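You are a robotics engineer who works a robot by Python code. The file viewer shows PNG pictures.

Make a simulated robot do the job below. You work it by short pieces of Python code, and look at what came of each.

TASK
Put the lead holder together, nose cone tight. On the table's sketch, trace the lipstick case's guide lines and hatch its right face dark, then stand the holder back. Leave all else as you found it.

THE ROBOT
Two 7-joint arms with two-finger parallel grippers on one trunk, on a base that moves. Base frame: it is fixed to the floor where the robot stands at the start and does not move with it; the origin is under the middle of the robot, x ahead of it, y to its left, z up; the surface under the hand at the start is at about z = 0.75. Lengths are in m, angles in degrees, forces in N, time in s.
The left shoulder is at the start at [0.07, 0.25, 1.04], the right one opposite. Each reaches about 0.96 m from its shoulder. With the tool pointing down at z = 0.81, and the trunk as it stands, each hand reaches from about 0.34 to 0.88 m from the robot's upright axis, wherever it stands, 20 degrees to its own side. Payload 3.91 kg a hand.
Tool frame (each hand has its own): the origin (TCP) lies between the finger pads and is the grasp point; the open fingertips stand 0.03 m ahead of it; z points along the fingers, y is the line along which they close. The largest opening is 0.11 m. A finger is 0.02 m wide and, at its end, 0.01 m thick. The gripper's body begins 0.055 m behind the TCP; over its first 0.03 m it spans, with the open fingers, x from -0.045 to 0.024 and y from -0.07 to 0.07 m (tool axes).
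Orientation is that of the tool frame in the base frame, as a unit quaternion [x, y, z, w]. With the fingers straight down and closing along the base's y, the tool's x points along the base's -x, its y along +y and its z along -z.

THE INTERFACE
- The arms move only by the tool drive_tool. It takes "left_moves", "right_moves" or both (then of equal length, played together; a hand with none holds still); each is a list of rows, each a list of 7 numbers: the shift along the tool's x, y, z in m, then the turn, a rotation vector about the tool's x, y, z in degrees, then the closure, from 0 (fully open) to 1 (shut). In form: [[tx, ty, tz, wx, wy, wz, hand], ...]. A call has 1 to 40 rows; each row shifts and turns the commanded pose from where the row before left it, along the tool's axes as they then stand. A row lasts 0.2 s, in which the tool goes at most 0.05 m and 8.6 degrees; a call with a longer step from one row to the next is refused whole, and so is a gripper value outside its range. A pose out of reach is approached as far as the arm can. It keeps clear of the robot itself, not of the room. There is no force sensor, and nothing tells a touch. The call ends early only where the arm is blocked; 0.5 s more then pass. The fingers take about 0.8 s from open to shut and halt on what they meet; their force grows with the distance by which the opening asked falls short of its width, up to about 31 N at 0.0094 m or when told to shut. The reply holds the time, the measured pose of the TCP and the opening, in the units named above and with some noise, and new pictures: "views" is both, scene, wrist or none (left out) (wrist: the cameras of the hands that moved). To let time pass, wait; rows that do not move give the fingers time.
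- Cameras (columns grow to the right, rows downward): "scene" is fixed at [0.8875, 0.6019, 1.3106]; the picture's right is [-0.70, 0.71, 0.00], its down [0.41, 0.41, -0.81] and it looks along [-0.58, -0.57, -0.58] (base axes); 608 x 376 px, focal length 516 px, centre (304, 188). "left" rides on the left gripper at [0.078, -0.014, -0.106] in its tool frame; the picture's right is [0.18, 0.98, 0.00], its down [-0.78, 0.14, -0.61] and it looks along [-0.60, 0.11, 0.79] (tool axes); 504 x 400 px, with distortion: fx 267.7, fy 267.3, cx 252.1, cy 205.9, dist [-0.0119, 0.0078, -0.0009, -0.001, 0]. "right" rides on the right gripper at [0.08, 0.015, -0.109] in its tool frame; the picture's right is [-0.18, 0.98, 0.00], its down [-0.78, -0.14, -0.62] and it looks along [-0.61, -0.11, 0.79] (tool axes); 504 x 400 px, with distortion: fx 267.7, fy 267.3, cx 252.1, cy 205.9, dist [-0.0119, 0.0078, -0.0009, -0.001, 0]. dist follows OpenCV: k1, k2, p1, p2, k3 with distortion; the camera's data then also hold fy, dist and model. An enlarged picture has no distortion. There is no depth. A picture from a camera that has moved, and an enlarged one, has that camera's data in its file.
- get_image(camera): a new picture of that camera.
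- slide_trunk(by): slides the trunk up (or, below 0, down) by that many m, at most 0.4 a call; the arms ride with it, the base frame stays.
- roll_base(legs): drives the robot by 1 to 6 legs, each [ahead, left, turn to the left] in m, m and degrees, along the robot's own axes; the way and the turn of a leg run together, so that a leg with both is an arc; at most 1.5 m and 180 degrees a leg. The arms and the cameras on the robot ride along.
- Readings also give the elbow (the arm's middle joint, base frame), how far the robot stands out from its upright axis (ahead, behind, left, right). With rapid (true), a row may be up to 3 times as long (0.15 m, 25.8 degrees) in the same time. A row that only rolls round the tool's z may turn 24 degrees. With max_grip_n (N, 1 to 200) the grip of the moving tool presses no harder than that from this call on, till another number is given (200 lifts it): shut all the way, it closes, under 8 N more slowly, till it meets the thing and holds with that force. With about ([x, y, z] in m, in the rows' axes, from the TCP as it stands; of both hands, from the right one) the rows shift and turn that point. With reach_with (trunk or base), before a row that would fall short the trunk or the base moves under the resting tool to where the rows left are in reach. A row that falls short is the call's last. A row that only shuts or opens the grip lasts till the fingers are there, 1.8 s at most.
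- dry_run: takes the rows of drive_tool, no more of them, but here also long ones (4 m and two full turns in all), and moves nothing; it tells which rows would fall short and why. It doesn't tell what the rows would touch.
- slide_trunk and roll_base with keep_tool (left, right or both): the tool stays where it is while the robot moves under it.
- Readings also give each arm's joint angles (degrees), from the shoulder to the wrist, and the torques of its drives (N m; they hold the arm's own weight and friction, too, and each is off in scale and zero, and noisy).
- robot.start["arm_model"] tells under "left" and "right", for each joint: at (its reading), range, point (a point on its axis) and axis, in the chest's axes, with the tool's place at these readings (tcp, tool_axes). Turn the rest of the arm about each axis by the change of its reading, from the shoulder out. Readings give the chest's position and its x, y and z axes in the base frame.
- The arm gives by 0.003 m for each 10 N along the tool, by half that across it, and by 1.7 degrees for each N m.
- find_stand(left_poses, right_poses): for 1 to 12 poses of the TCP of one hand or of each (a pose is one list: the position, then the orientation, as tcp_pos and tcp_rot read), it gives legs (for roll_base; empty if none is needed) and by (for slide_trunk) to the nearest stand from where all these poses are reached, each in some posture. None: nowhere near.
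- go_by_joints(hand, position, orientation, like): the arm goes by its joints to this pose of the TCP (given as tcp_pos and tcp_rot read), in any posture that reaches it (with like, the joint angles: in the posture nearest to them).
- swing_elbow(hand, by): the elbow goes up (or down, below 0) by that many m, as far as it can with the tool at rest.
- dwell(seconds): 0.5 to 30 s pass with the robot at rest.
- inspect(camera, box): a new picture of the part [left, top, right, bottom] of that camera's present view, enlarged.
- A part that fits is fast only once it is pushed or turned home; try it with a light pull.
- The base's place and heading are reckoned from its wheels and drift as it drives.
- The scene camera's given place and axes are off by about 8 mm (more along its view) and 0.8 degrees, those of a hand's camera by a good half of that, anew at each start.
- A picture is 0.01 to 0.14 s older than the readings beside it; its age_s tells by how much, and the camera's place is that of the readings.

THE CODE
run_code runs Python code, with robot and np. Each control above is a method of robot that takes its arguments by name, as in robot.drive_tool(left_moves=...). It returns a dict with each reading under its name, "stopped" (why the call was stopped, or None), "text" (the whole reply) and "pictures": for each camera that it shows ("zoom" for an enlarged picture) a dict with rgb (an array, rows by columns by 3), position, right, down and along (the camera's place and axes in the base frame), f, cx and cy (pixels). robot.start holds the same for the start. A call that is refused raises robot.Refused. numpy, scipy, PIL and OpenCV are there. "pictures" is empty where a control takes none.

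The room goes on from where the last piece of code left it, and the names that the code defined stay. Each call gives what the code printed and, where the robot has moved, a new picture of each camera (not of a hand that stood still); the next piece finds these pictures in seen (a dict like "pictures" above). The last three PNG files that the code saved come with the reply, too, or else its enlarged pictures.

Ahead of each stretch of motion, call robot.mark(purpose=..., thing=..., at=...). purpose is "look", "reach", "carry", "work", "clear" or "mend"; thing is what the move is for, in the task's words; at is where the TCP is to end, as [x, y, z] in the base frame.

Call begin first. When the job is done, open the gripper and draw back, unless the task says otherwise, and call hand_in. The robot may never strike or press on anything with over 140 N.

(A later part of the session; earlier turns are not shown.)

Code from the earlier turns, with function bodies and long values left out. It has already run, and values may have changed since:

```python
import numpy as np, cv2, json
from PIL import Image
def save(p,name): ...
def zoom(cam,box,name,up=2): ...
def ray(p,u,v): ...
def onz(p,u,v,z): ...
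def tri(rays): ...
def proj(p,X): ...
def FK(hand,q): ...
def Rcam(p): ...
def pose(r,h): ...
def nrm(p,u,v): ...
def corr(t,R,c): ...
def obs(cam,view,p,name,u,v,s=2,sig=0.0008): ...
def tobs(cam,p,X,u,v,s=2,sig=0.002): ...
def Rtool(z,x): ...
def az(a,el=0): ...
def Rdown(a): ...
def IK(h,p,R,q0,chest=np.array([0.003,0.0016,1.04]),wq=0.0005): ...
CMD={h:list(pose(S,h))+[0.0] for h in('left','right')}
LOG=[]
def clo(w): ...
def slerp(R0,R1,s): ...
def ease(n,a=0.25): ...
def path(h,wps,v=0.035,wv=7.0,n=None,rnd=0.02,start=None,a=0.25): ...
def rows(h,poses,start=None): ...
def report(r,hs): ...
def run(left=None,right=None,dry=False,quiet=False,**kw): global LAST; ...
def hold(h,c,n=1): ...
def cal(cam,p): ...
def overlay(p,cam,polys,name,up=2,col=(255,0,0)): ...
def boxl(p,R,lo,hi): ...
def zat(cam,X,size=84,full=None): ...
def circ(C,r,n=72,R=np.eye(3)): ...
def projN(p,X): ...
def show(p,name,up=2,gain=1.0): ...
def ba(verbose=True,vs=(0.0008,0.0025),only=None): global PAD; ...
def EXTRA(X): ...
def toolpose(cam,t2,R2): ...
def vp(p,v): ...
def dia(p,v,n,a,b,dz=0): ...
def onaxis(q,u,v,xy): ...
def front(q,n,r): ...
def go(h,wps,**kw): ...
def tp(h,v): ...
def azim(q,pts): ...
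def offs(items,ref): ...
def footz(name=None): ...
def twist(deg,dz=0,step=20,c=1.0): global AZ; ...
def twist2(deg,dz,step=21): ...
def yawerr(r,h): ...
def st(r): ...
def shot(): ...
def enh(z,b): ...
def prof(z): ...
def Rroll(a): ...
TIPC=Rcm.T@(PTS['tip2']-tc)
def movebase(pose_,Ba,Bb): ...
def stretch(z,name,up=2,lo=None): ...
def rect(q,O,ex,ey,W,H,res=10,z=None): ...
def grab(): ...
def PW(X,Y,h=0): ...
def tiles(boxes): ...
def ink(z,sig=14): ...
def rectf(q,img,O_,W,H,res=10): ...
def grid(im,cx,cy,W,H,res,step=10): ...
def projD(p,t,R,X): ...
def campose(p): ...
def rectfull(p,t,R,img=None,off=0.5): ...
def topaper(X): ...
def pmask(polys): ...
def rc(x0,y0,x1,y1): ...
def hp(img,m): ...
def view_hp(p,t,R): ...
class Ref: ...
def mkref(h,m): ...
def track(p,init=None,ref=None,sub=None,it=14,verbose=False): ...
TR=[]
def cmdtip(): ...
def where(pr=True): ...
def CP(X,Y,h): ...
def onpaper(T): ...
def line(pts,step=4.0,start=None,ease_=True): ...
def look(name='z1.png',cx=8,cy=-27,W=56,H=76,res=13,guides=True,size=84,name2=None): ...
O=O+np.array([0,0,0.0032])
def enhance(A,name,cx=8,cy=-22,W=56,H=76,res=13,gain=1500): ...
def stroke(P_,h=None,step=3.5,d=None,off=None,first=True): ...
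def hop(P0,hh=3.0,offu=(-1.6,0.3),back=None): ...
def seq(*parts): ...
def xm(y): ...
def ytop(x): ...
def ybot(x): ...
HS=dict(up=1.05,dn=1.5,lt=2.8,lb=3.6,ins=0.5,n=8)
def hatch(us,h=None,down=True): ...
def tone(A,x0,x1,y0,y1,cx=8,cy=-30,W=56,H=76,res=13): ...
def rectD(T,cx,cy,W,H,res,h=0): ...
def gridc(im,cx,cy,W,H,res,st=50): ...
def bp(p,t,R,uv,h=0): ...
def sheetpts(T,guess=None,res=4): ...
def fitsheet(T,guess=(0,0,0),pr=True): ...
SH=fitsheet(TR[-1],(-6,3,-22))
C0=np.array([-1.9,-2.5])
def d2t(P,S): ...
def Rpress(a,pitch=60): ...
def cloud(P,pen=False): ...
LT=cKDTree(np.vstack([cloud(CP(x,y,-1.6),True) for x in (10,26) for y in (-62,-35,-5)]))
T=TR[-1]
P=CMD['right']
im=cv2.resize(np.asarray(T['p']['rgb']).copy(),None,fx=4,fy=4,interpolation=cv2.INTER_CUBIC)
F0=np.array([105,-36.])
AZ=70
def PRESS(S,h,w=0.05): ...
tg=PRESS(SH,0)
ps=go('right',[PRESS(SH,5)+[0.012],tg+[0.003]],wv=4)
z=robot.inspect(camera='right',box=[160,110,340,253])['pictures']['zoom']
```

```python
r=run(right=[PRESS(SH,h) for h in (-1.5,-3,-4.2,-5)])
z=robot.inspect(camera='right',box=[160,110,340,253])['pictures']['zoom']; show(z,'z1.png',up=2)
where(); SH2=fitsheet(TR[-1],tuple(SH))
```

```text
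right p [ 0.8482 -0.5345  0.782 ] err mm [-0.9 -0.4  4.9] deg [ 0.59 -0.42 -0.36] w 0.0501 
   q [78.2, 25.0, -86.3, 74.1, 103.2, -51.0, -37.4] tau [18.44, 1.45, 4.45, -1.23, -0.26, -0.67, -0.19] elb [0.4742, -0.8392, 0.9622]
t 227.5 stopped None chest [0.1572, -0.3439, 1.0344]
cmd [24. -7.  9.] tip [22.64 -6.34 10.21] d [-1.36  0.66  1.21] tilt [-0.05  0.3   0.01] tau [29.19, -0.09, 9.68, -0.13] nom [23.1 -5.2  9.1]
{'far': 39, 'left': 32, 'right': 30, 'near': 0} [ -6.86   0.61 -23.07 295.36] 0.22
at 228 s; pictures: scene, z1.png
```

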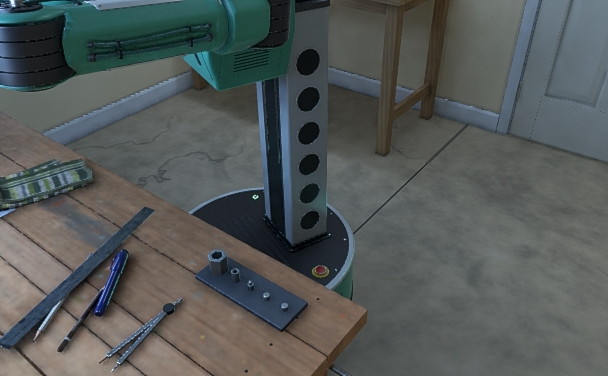

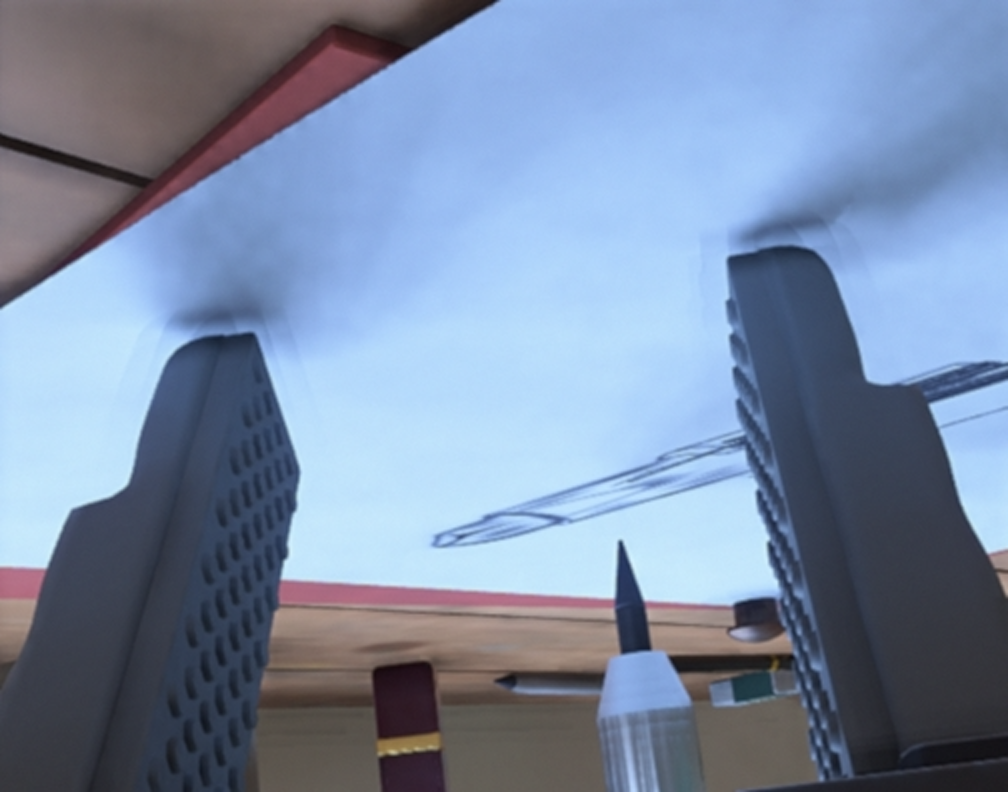

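```python
S0=np.array([0,*C0]); Sg=np.array([0.2,-2.0,-1.8])
robot.mark(purpose='mend',thing='sketch sheet',at=[float(x) for x in PRESS(Sg,-4.5)[0]])
r=run(right=[PRESS(SH+(Sg-SH)*s,-4.6) for s in ease(10,0.25)])
where(); SH2=fitsheet(TR[-1],(-0.5,-1.7,-4))
Image.fromarray(gridc(rectD(TR[-1],0,0,440,340,2.5),0,0,440,340,2.5)).save('z1.png')
```

```text
right p [ 0.8818 -0.5282  0.7811] err mm [-1.8 -0.7  3.6] deg [0.24 0.06 0.24] w 0.0503 
   q [77.4, 17.8, -82.4, 60.1, 108.6, -59.3, -52.4] tau [22.01, -0.11, 5.71, -2.27, -0.32, 0.16, -0.01] elb [0.5013, -0.7975, 0.9545]
t 231.0 stopped None chest [0.1573, -0.3438, 1.0343]
cmd [24. -7.  9.] tip [23.98 -5.79  9.35] d [-0.02  1.21  0.35] tilt [0.1  0.22 0.14] tau [29.02, -0.97, 9.44, -0.47] nom [23.  -5.2  9.2]
{'far': 37, 'left': 32, 'right': 30, 'near': 3} [  0.48  -2.01  -4.92 294.3 ] 0.38
at 231 s; pictures: scene, right, z1.png
```

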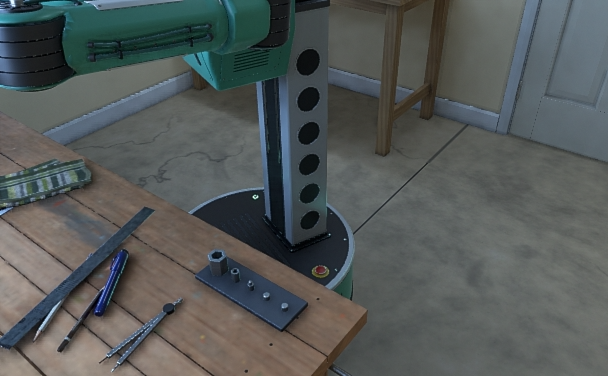

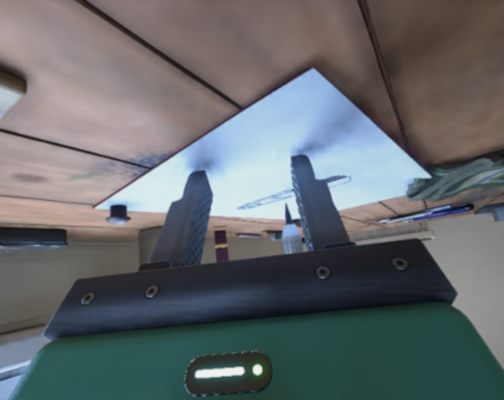

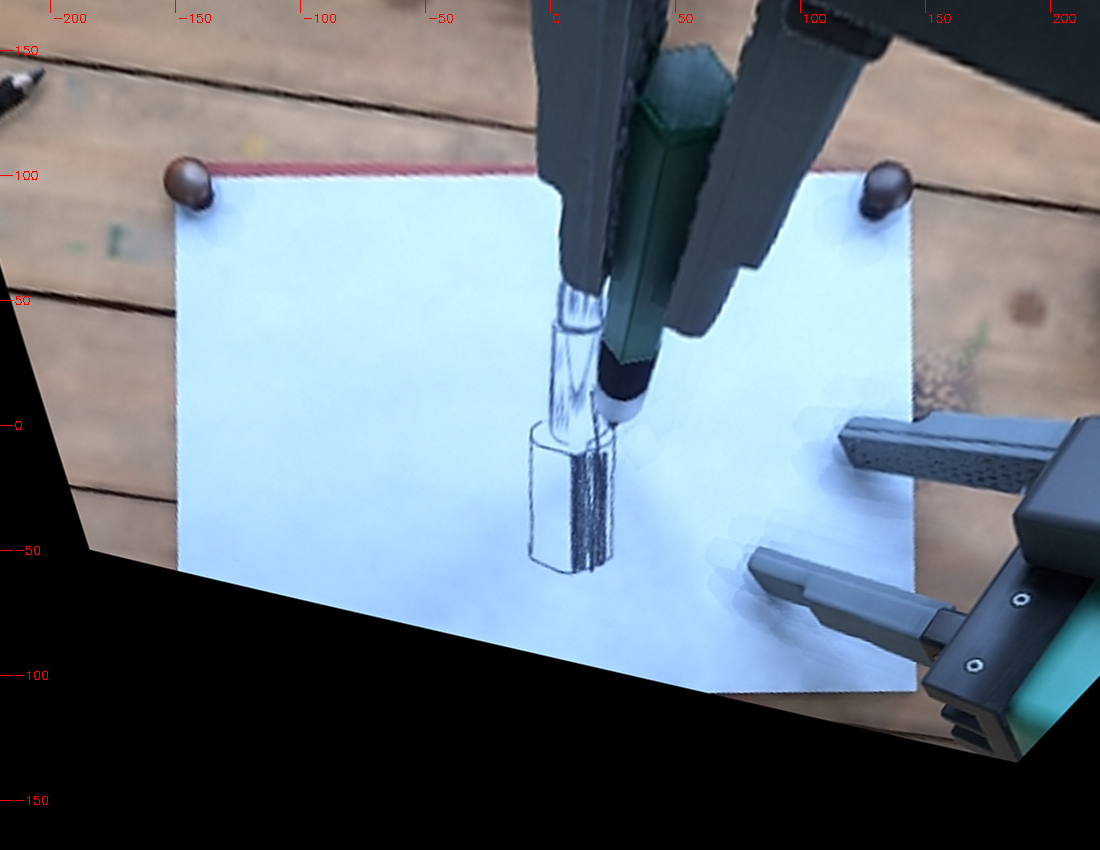

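```python
Sg=np.array([0.3,-2.0,-3.6])
r=run(right=[PRESS(Sg,-5.0),PRESS(Sg,-5.4)])
where(); SH2=fitsheet(TR[-1],(0.4,-2,-4.9))
A=look(cy=-22,name2='z2.png')
```

```text
right p [ 0.8818 -0.5281  0.781 ] err mm [-0.3 -0.1  4.3] deg [ 0.37 -0.25 -0.05] w 0.0503 
   q [77.3, 17.9, -82.4, 60.4, 108.5, -59.0, -52.3] tau [19.4, -0.75, 3.83, -0.33, -0.06, -0.47, 0.06] elb [0.4997, -0.7977, 0.9533]
t 231.5 stopped None chest [0.1576, -0.3438, 1.0343]
cmd [24. -7.  9.] tip [23.97 -5.92  9.33] d [-0.03  1.08  0.33] tilt [0.07 0.19 0.09] tau [29.86, -0.1, 9.32, -0.62] nom [23.1 -5.2  9.1]
{'far': 36, 'left': 31, 'right': 29, 'near': 3} [  0.44  -2.04  -4.89 294.27] 0.25
at 232 s; pictures: scene, z1.png, z2.png
```

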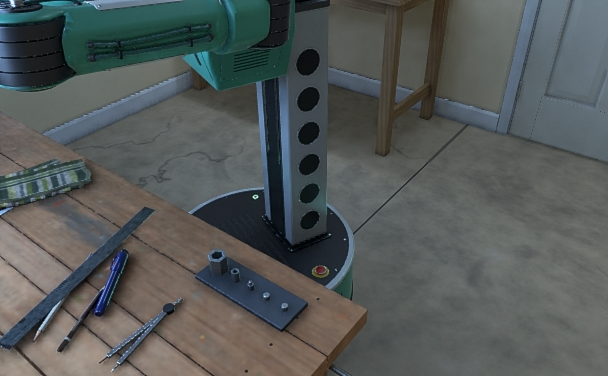

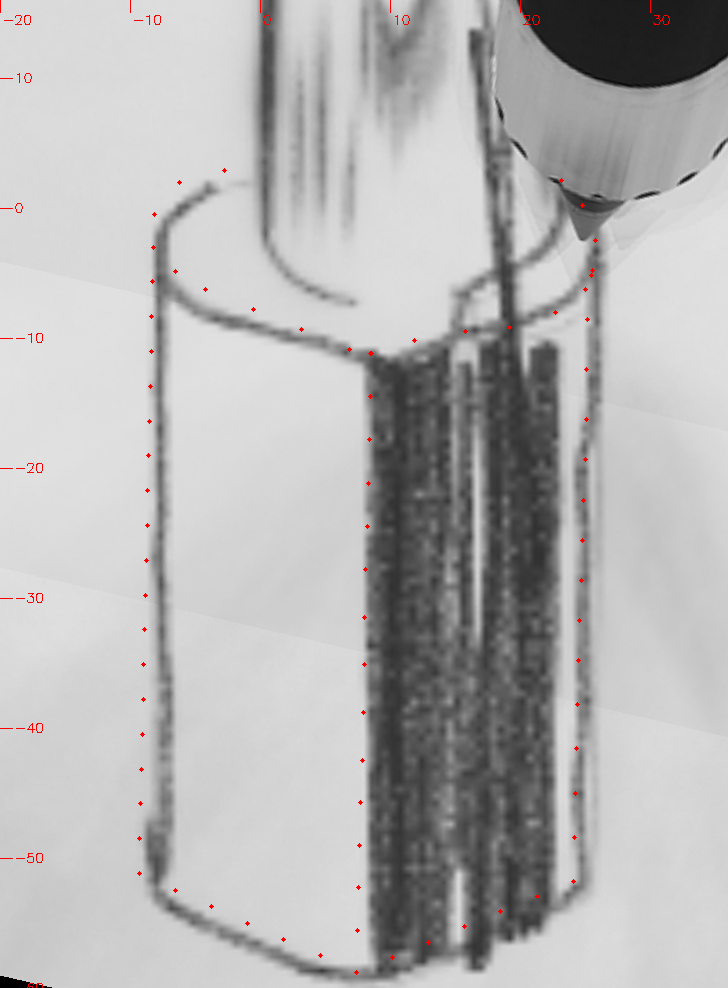

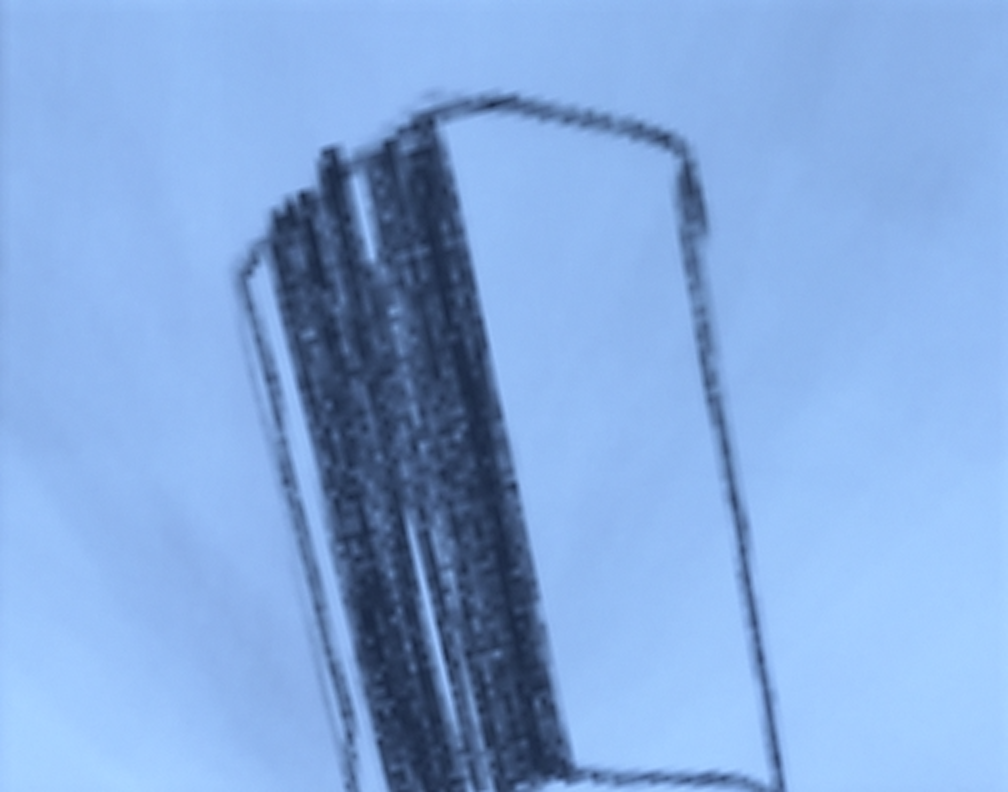

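```python
HP=-1.4
def ytop2(x): return np.interp(x,[9.3,12.5,16.4,19.8,23.3,25.6],[-12.2,-11.3,-10.6,-10.3,-9.1,-7.4])
def ybot2(x): return np.interp(x,[8.6,25.3],[-59.7,-52.7])
def hatch2(xs,down=True,y0=None,n=8,h=None,yb_=None,yt_=None):
    """xs: real X of the strokes at mid height"""
    h=HP if h is None else h; out=[]
    for x in xs:
        yt=(ytop2(x+0.3)-HS['ins']+0.5) if yt_ is None else yt_; yb=(ybot2(x-0.3)+HS['ins']) if yb_ is None else yb_
        y1=(yb-HS['lb']) if down else (yt+HS['lt']); ya=out[-1][1] if out else (cmdtip()[1] if y0 is None else y0)
        for k in range(1,n+1):
            y=ya+(y1-ya)*(1-np.cos(np.pi*k/n))/2
            out.append((x+0.012*(y+32)+(HS['dn'] if down else HS['up']),y,h))
        down=not down
    return out
HS.update(up=0.6,dn=0.8,lt=3.0,lb=4.8,ins=0.5)
pts=[(23.6,-9.5,5),(23.4,-10.6,2),(23.4,-10.8,0),(23.4,-11,HP)]+hatch2([22.6,23.0],y0=-11)
robot.mark(purpose='work',thing="lipstick case's right face",at=[float(x) for x in CP(*pts[-1])[0]])
r=run(left=[CP(*p) for p in pts],quiet=True)
print(r['left_joint torques'],r['right_joint torques'],r['trunk travel left (down, up)'])
where(); fitsheet(TR[-1],(0.4,-2,-4.9)); A=look(cy=-30,guides=False,name2='z2.png')
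```

```text
[28.48, -0.63, 8.8, -0.84, 0.12, -0.03, -0.04] [21.31, -0.05, 4.09, -1.9, -0.44, -0.4, -0.01] [-0.469, 0.471]
cmd [23.91 -6.1  -1.4 ] tip [23.03 -4.46 -1.  ] d [-0.88  1.64  0.4 ] tilt [0.08 0.17 0.13] tau [28.48, -0.63, 8.8, -0.84] nom [22.7 -3.3 -1.2]
{'far': 35, 'left': 31, 'right': 30, 'near': 4} [  0.4   -2.03  -5.27 294.33] 0.29
at 236 s; pictures: scene, left, z1.png, z2.png
```

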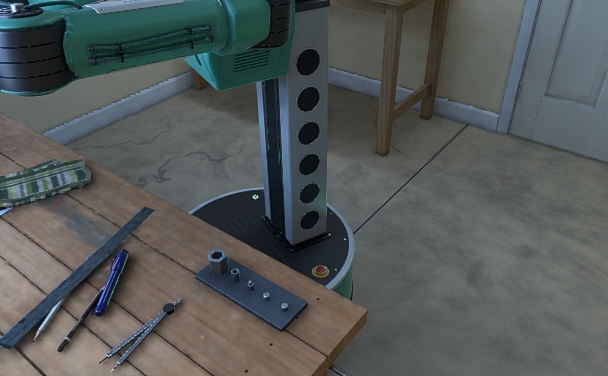

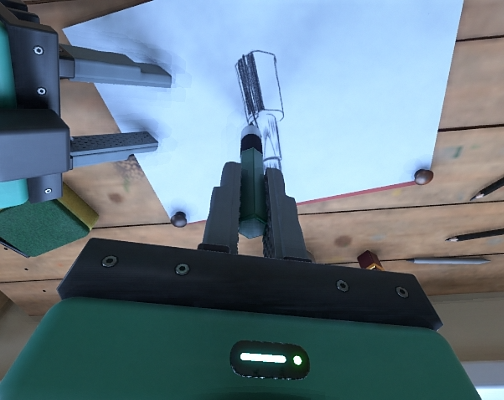

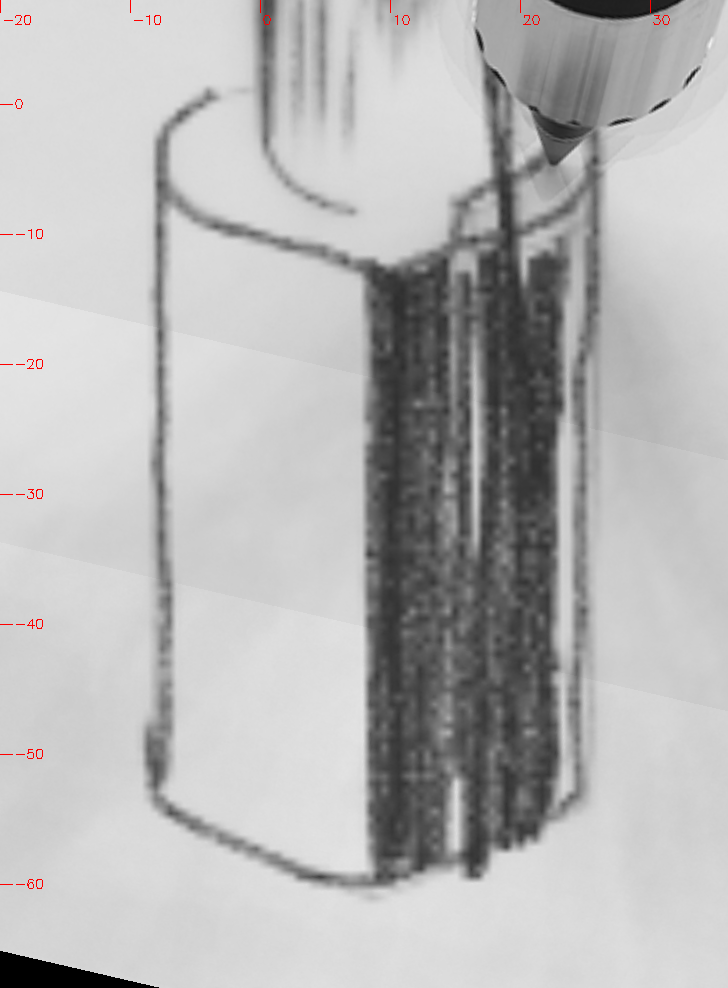

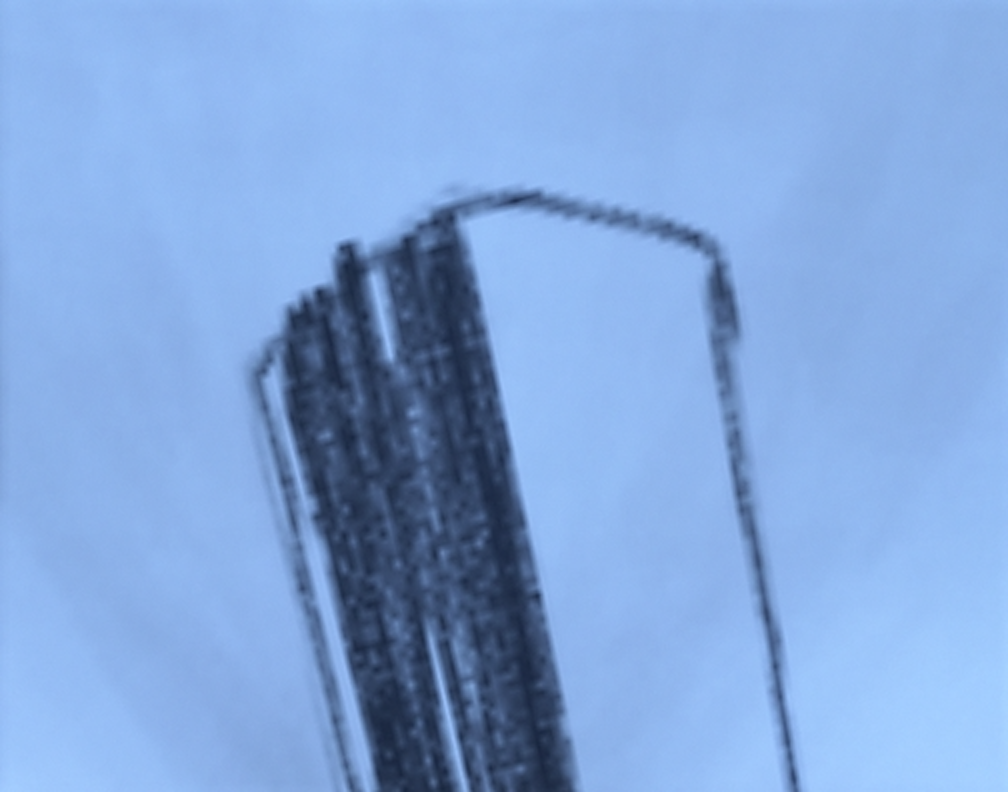

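```python
p=TR[-1]['p']
u,v=p['cx']+p['f']*TIPC[0]/TIPC[2],p['cy']+p['f']*TIPC[1]/TIPC[2]; print(u,v)
def crop(p,u,v,w=22,k=12): 
    a=np.asarray(p['rgb']); return cv2.resize(a[int(v)-10:int(v)+34,int(u)-w:int(u)+w],None,fx=k,fy=k,interpolation=cv2.INTER_CUBIC)
Image.fromarray(np.hstack([crop(TR[0]['p'],u,v),crop(TR[-2]['p'],u,v),crop(p,u,v)])).save('z1.png')
z=robot.inspect(camera='right',box=[245,175,329,242])['pictures']['zoom']; show(z,'z2.png',up=2)
for L,c in LOG[-6:]: print(L['time_s'],L['chest axes'][2],L['left_tcp_pos'],L['left_joint torques'],L['right_joint torques'])
```

```text
250.8180897551627 121.31412158049653
221.4 [0.0048, -0.0015, 1.0] [0.8941, -0.4277, 0.8929] [29.47, -1.06, 9.15, -0.51, 0.13, -0.1, 0.06] [24.96, -0.69, 10.78, -1.12, 0.16, 0.78, 0.05]
222.7 [0.0049, -0.0014, 1.0] [0.894, -0.4278, 0.893] [29.69, -0.16, 9.33, -0.51, 0.06, -0.07, 0.03] [25.19, -0.1, 9.33, -0.49, 0.39, 0.34, -0.05]
227.5 [0.0037, -0.0011, 1.0] [0.8932, -0.428, 0.8936] [29.19, -0.09, 9.68, -0.13, 0.16, -0.12, -0.07] [18.44, 1.45, 4.45, -1.23, -0.26, -0.67, -0.19]
231.0 [0.0038, -0.001, 1.0] [0.8933, -0.4277, 0.8939] [29.02, -0.97, 9.44, -0.47, 0.16, -0.07, 0.01] [22.01, -0.11, 5.71, -2.27, -0.32, 0.16, -0.01]
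231.5 [0.004, -0.001, 1.0] [0.8934, -0.4277, 0.8937] [29.86, -0.1, 9.32, -0.62, -0.03, -0.05, 0.06] [19.4, -0.75, 3.83, -0.33, -0.06, -0.47, 0.06]
236.1 [0.0038, -0.0009, 1.0] [0.8944, -0.4262, 0.883] [28.48, -0.63, 8.8, -0.84, 0.12, -0.03, -0.04] [21.31, -0.05, 4.09, -1.9, -0.44, -0.4, -0.01]
at 236 s; pictures: z1.png, z2.png
```

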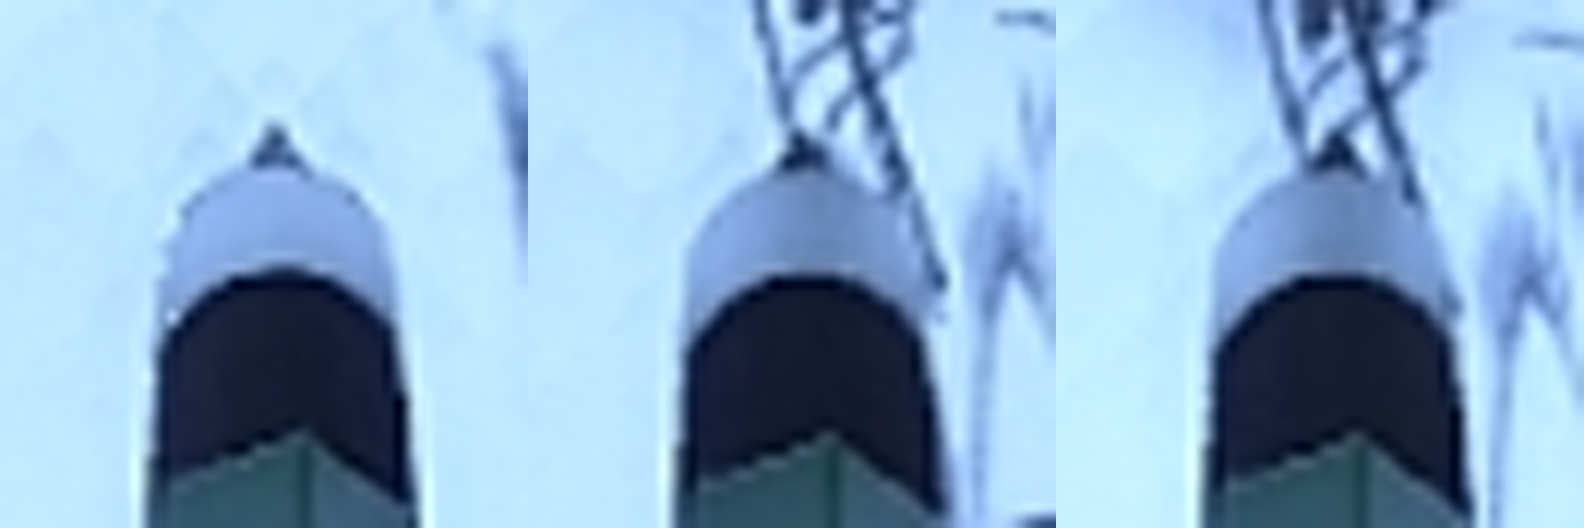

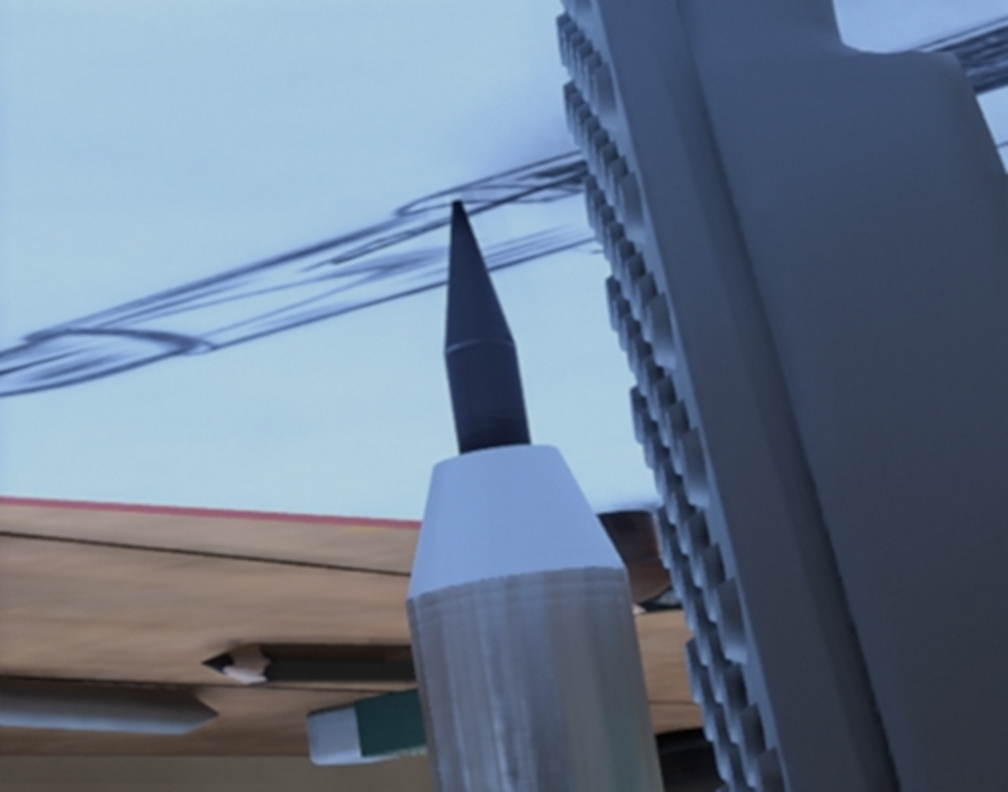

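```python
HP=-2.4
def ytop2(x): return ytop(x-0.7)-2.2
def ybot2(x): return ybot(x-1.1)-2.2
HS.update(up=0.9,dn=1.1,lt=2.5,lb=5.2,ins=0.5)
pts=[(23.9,-8,-0.3),(24.0,-12.3,-0.3),(24.0,-12.6,HP)]+hatch2([22.8,23.2,23.5,23.9],y0=-12.6)
robot.mark(purpose='work',thing="lipstick case's right face",at=[float(x) for x in CP(*pts[-1])[0]])
r=run(left=[CP(*p) for p in pts],quiet=True)
print(r['left_joint torques'],r['right_joint torques'],r['trunk travel left (down, up)'])
where(); fitsheet(TR[-1],(0.4,-2,-4.9)); A=look(cy=-30,guides=False,name2='z2.png')
```

```text
[27.24, 0.71, 7.9, -1.37, -0.56, 0.21, -0.03] [20.22, 0.53, 4.41, -1.52, -0.36, -0.45, -0.15] [-0.469, 0.471]
cmd [25.1  -7.11 -2.4 ] tip [23.76 -8.89 -2.52] d [-1.34 -1.78 -0.12] tilt [-0.2   0.13  0.07] tau [27.24, 0.71, 7.9, -1.37] nom [24.3 -9.1 -1.2]
{'far': 3, 'left': 7, 'right': 25, 'near': 0} [  2.18  -0.74  -8.76 295.33] 1.82
at 245 s; pictures: scene, left, z1.png, z2.png
```

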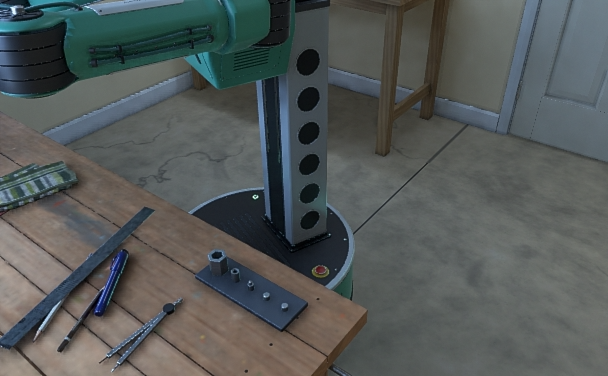

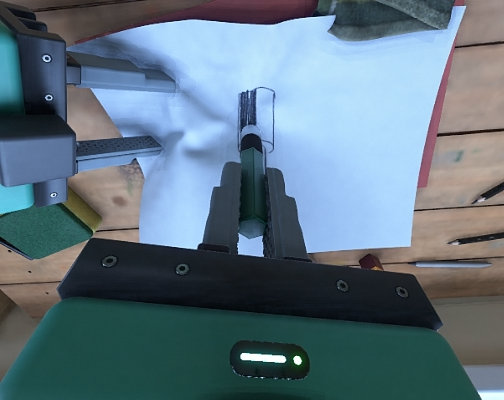

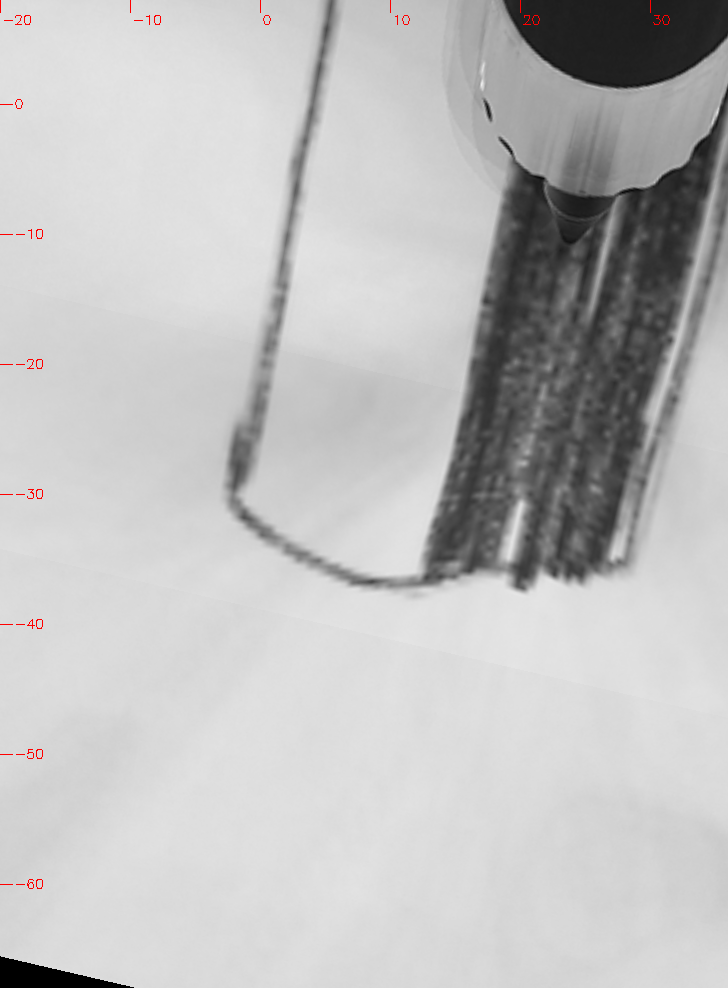

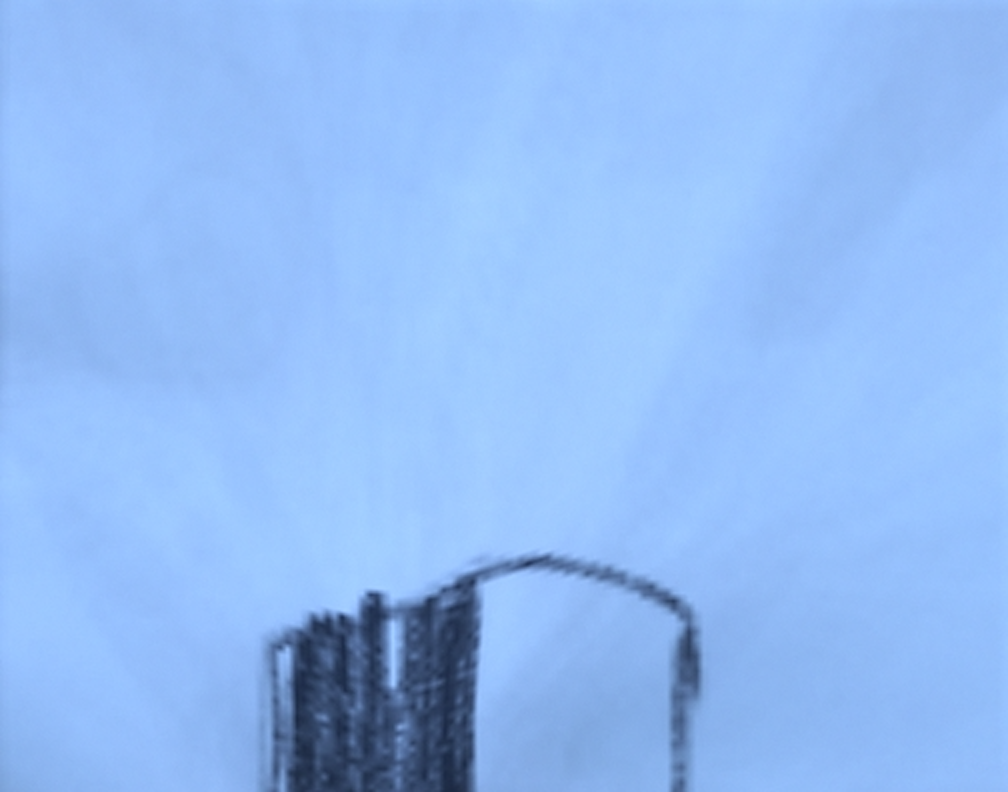

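```python
show(TR[-1]['p'],'z1.png',2.5)
pr=robot.get_image(camera='right')['pictures']['right']; show(pr,'z2.png',2.5)
Image.fromarray(gridc(rectD(TR[-1],0,20,480,380,2.3),0,20,480,380,2.3)).save('z3.png')
```

```text
at 245 s; pictures: z1.png, z2.png, z3.png
```

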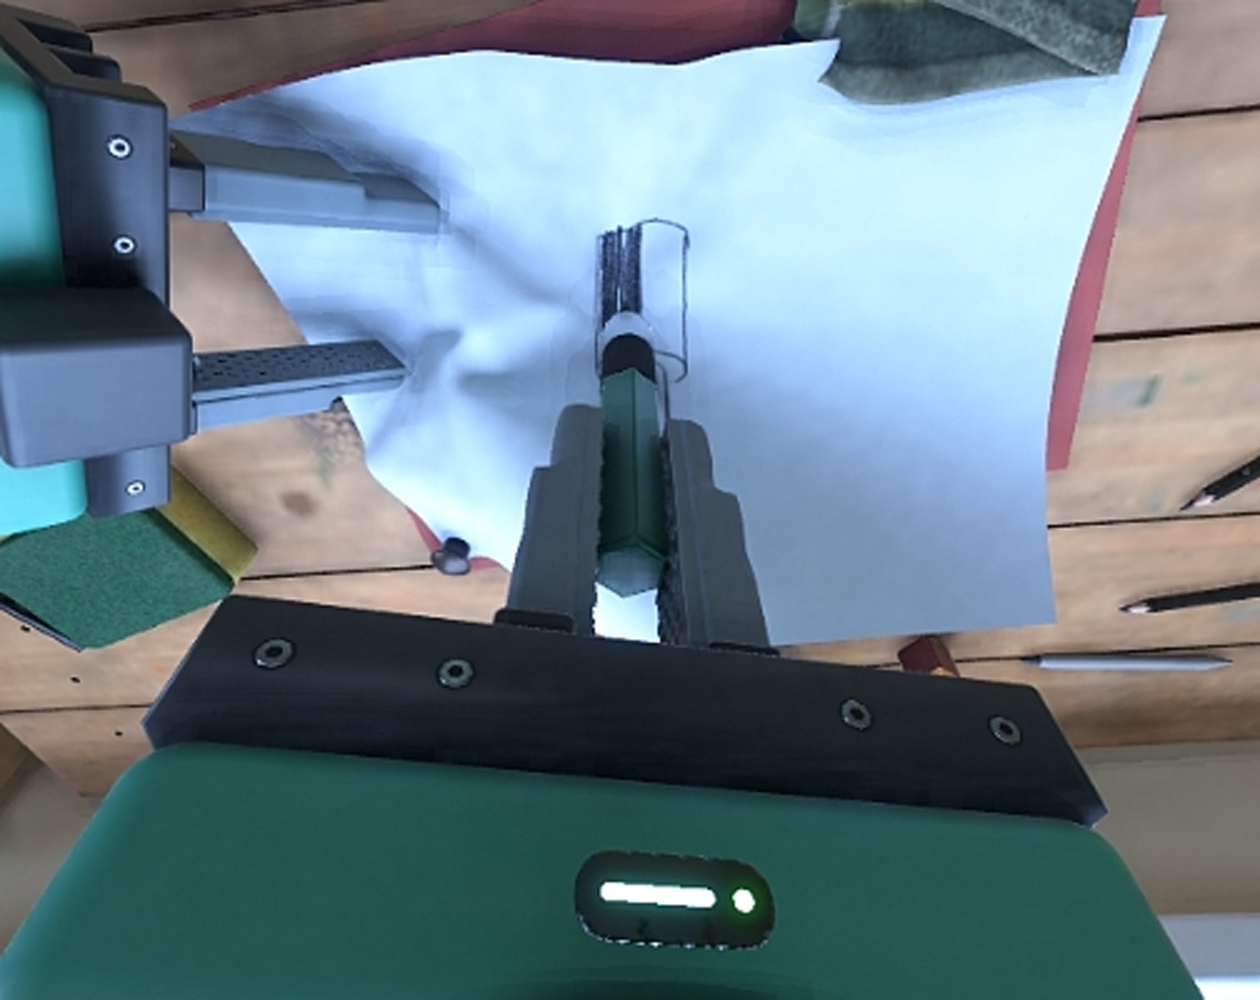

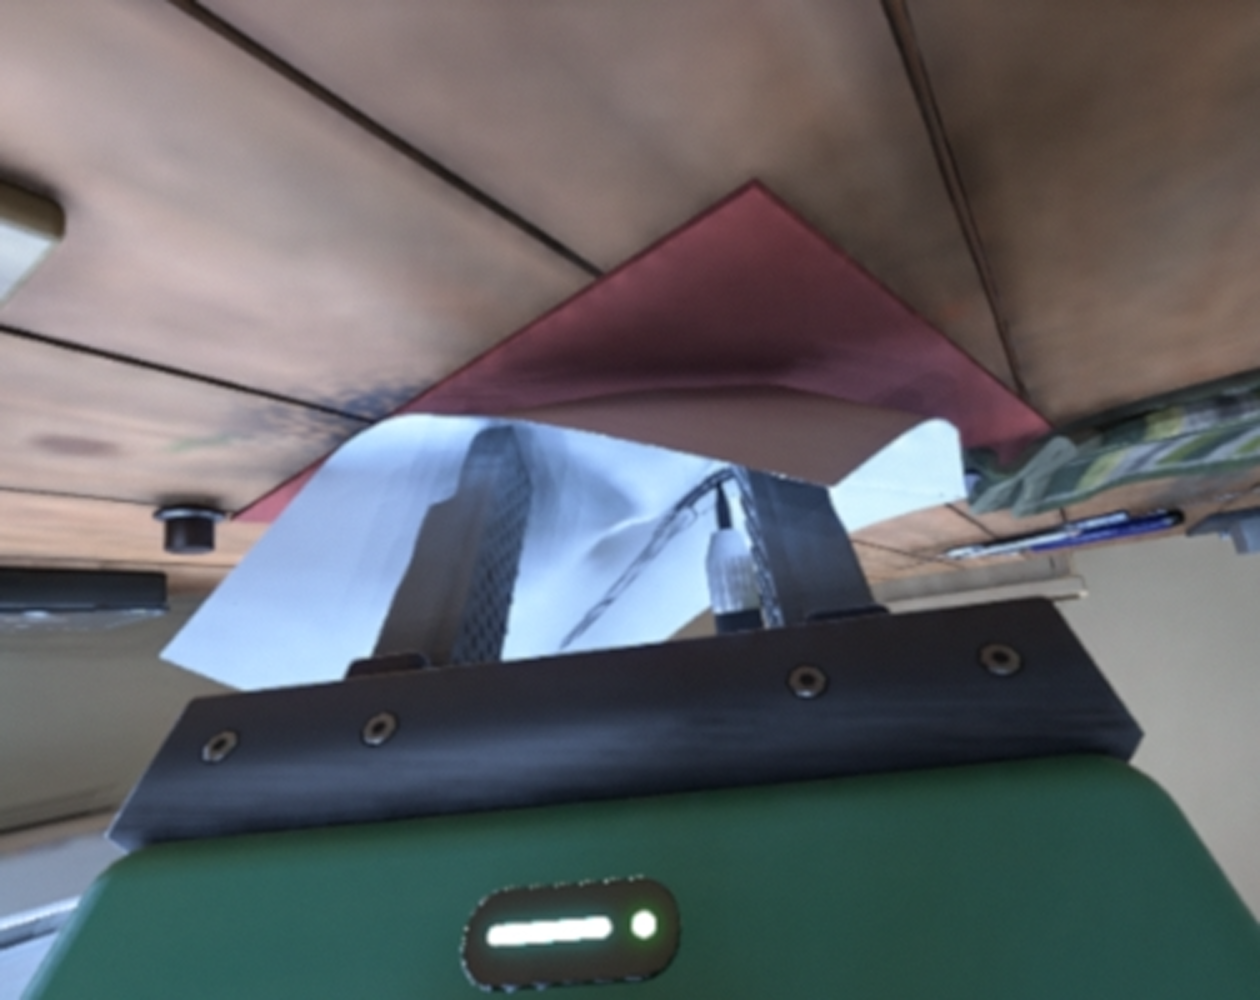

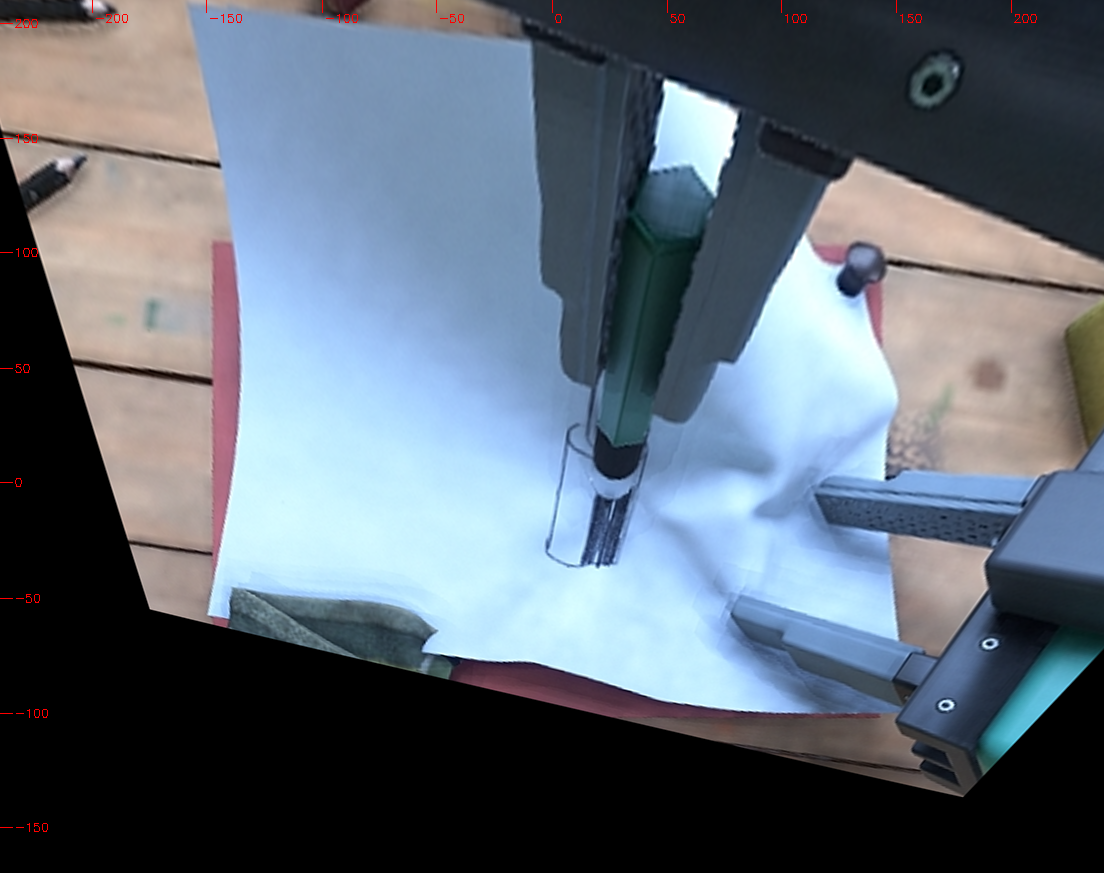

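```python
z=robot.inspect(camera='left',box=[140,180,224,247])['pictures']['zoom']; show(z,'z1.png',up=2)
z=robot.inspect(camera='left',box=[290,160,504,330])['pictures']['zoom']; show(z,'z2.png',up=2)
z=robot.inspect(camera='right',box=[240,160,440,319])['pictures']['zoom']; show(z,'z3.png',up=2)
```

```text
at 245 s; pictures: z1.png, z2.png, z3.png
```

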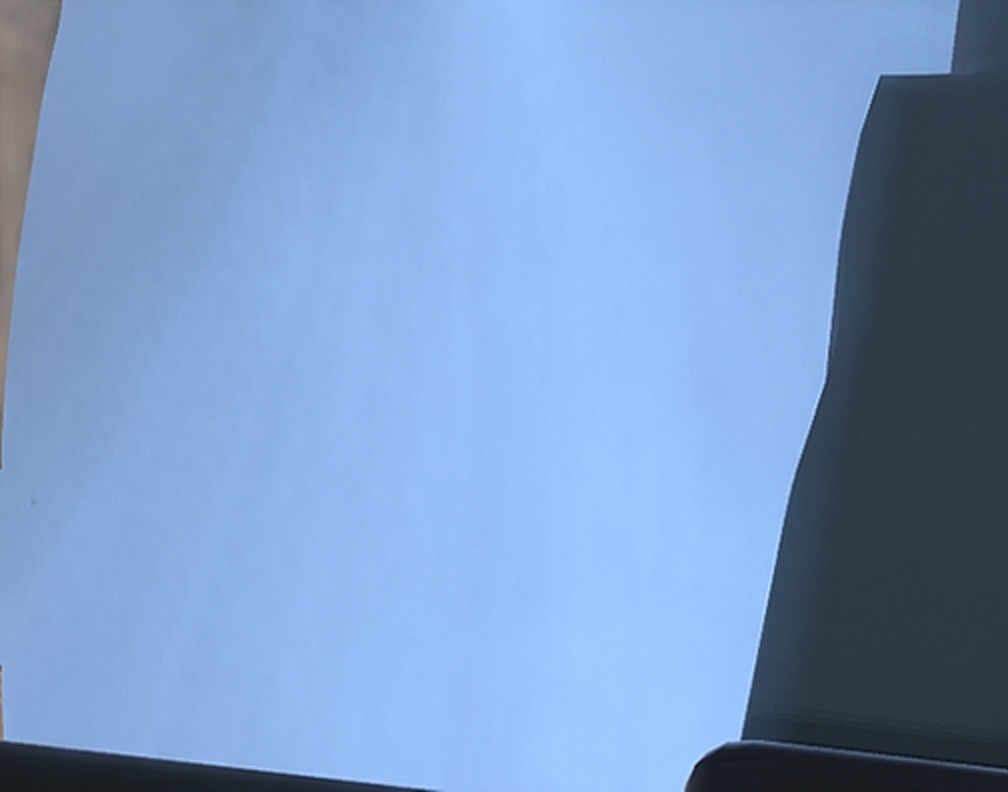

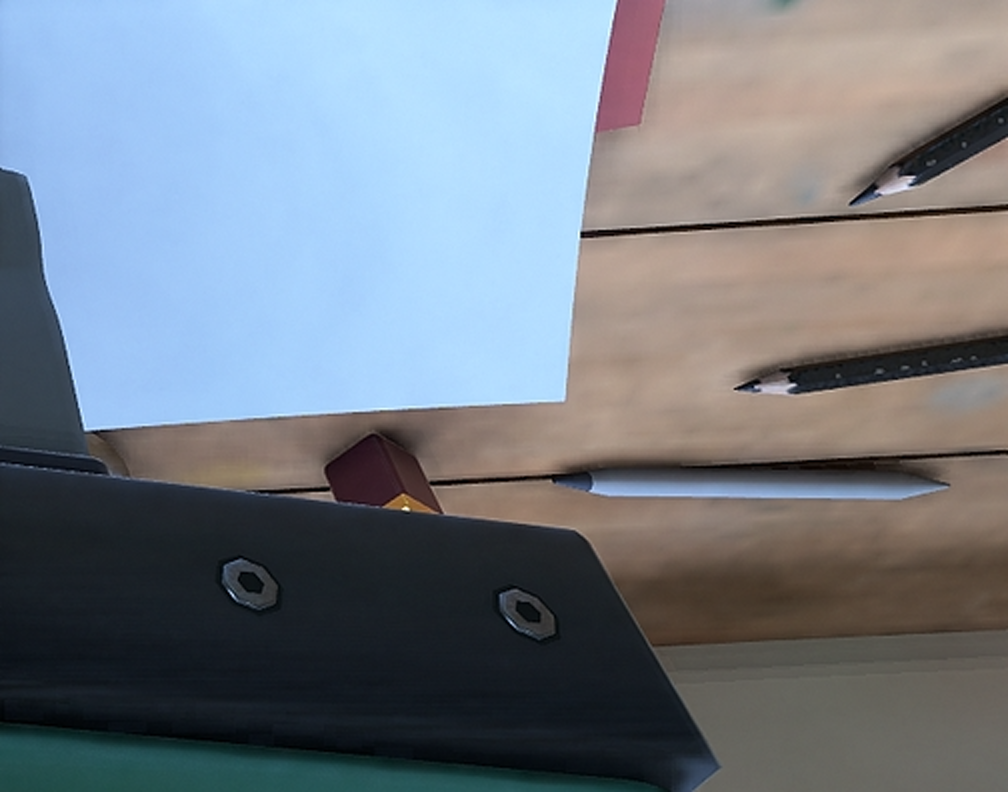

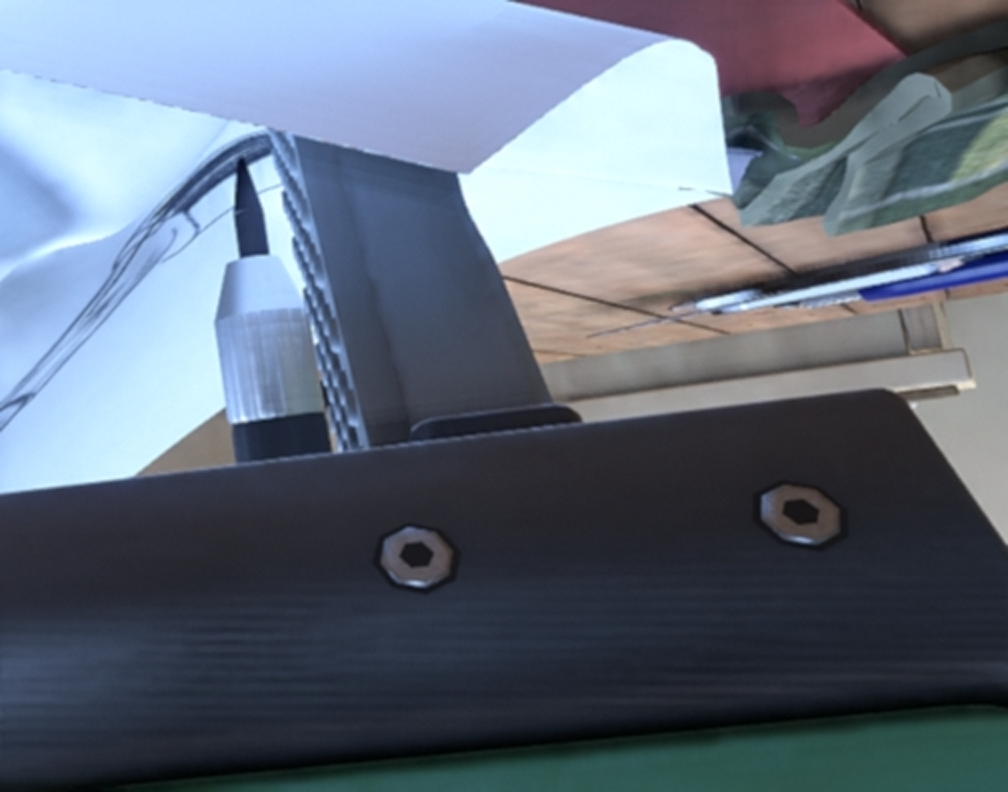

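```python
where()
show(TR[-1]['p'],'z1.png',2.5)
pr=robot.get_image(camera='right')['pictures']['right']
z=robot.inspect(camera='right',box=[20,170,130,257])['pictures']['zoom']; show(z,'z2.png',up=2)
sc=robot.get_image(camera='scene')['pictures']['scene']; show(sc,'z3.png',2)
q=cal('right',pr)
for uv,h in (((75,204),-4),((302,72),-2),((92,207),-2),((419,171),-2)):
    print(topaper(onz(q,*uv,O[2]+h/1000)).round(0))
```

```text
cmd [25.1  -7.11 -2.4 ] tip [23.06 -8.73 -1.79] d [-2.04 -1.62  0.61] tilt [-0.27  0.14  0.01] tau [27.24, 0.71, 7.9, -1.37] nom [24.1 -8.8 -1.2]
[162.  92.  -4.]
[ 151. -105.   -2.]
[151.  90.  -2.]
[ -26. -102.   -2.]
at 245 s; pictures: z1.png, z2.png, z3.png
```

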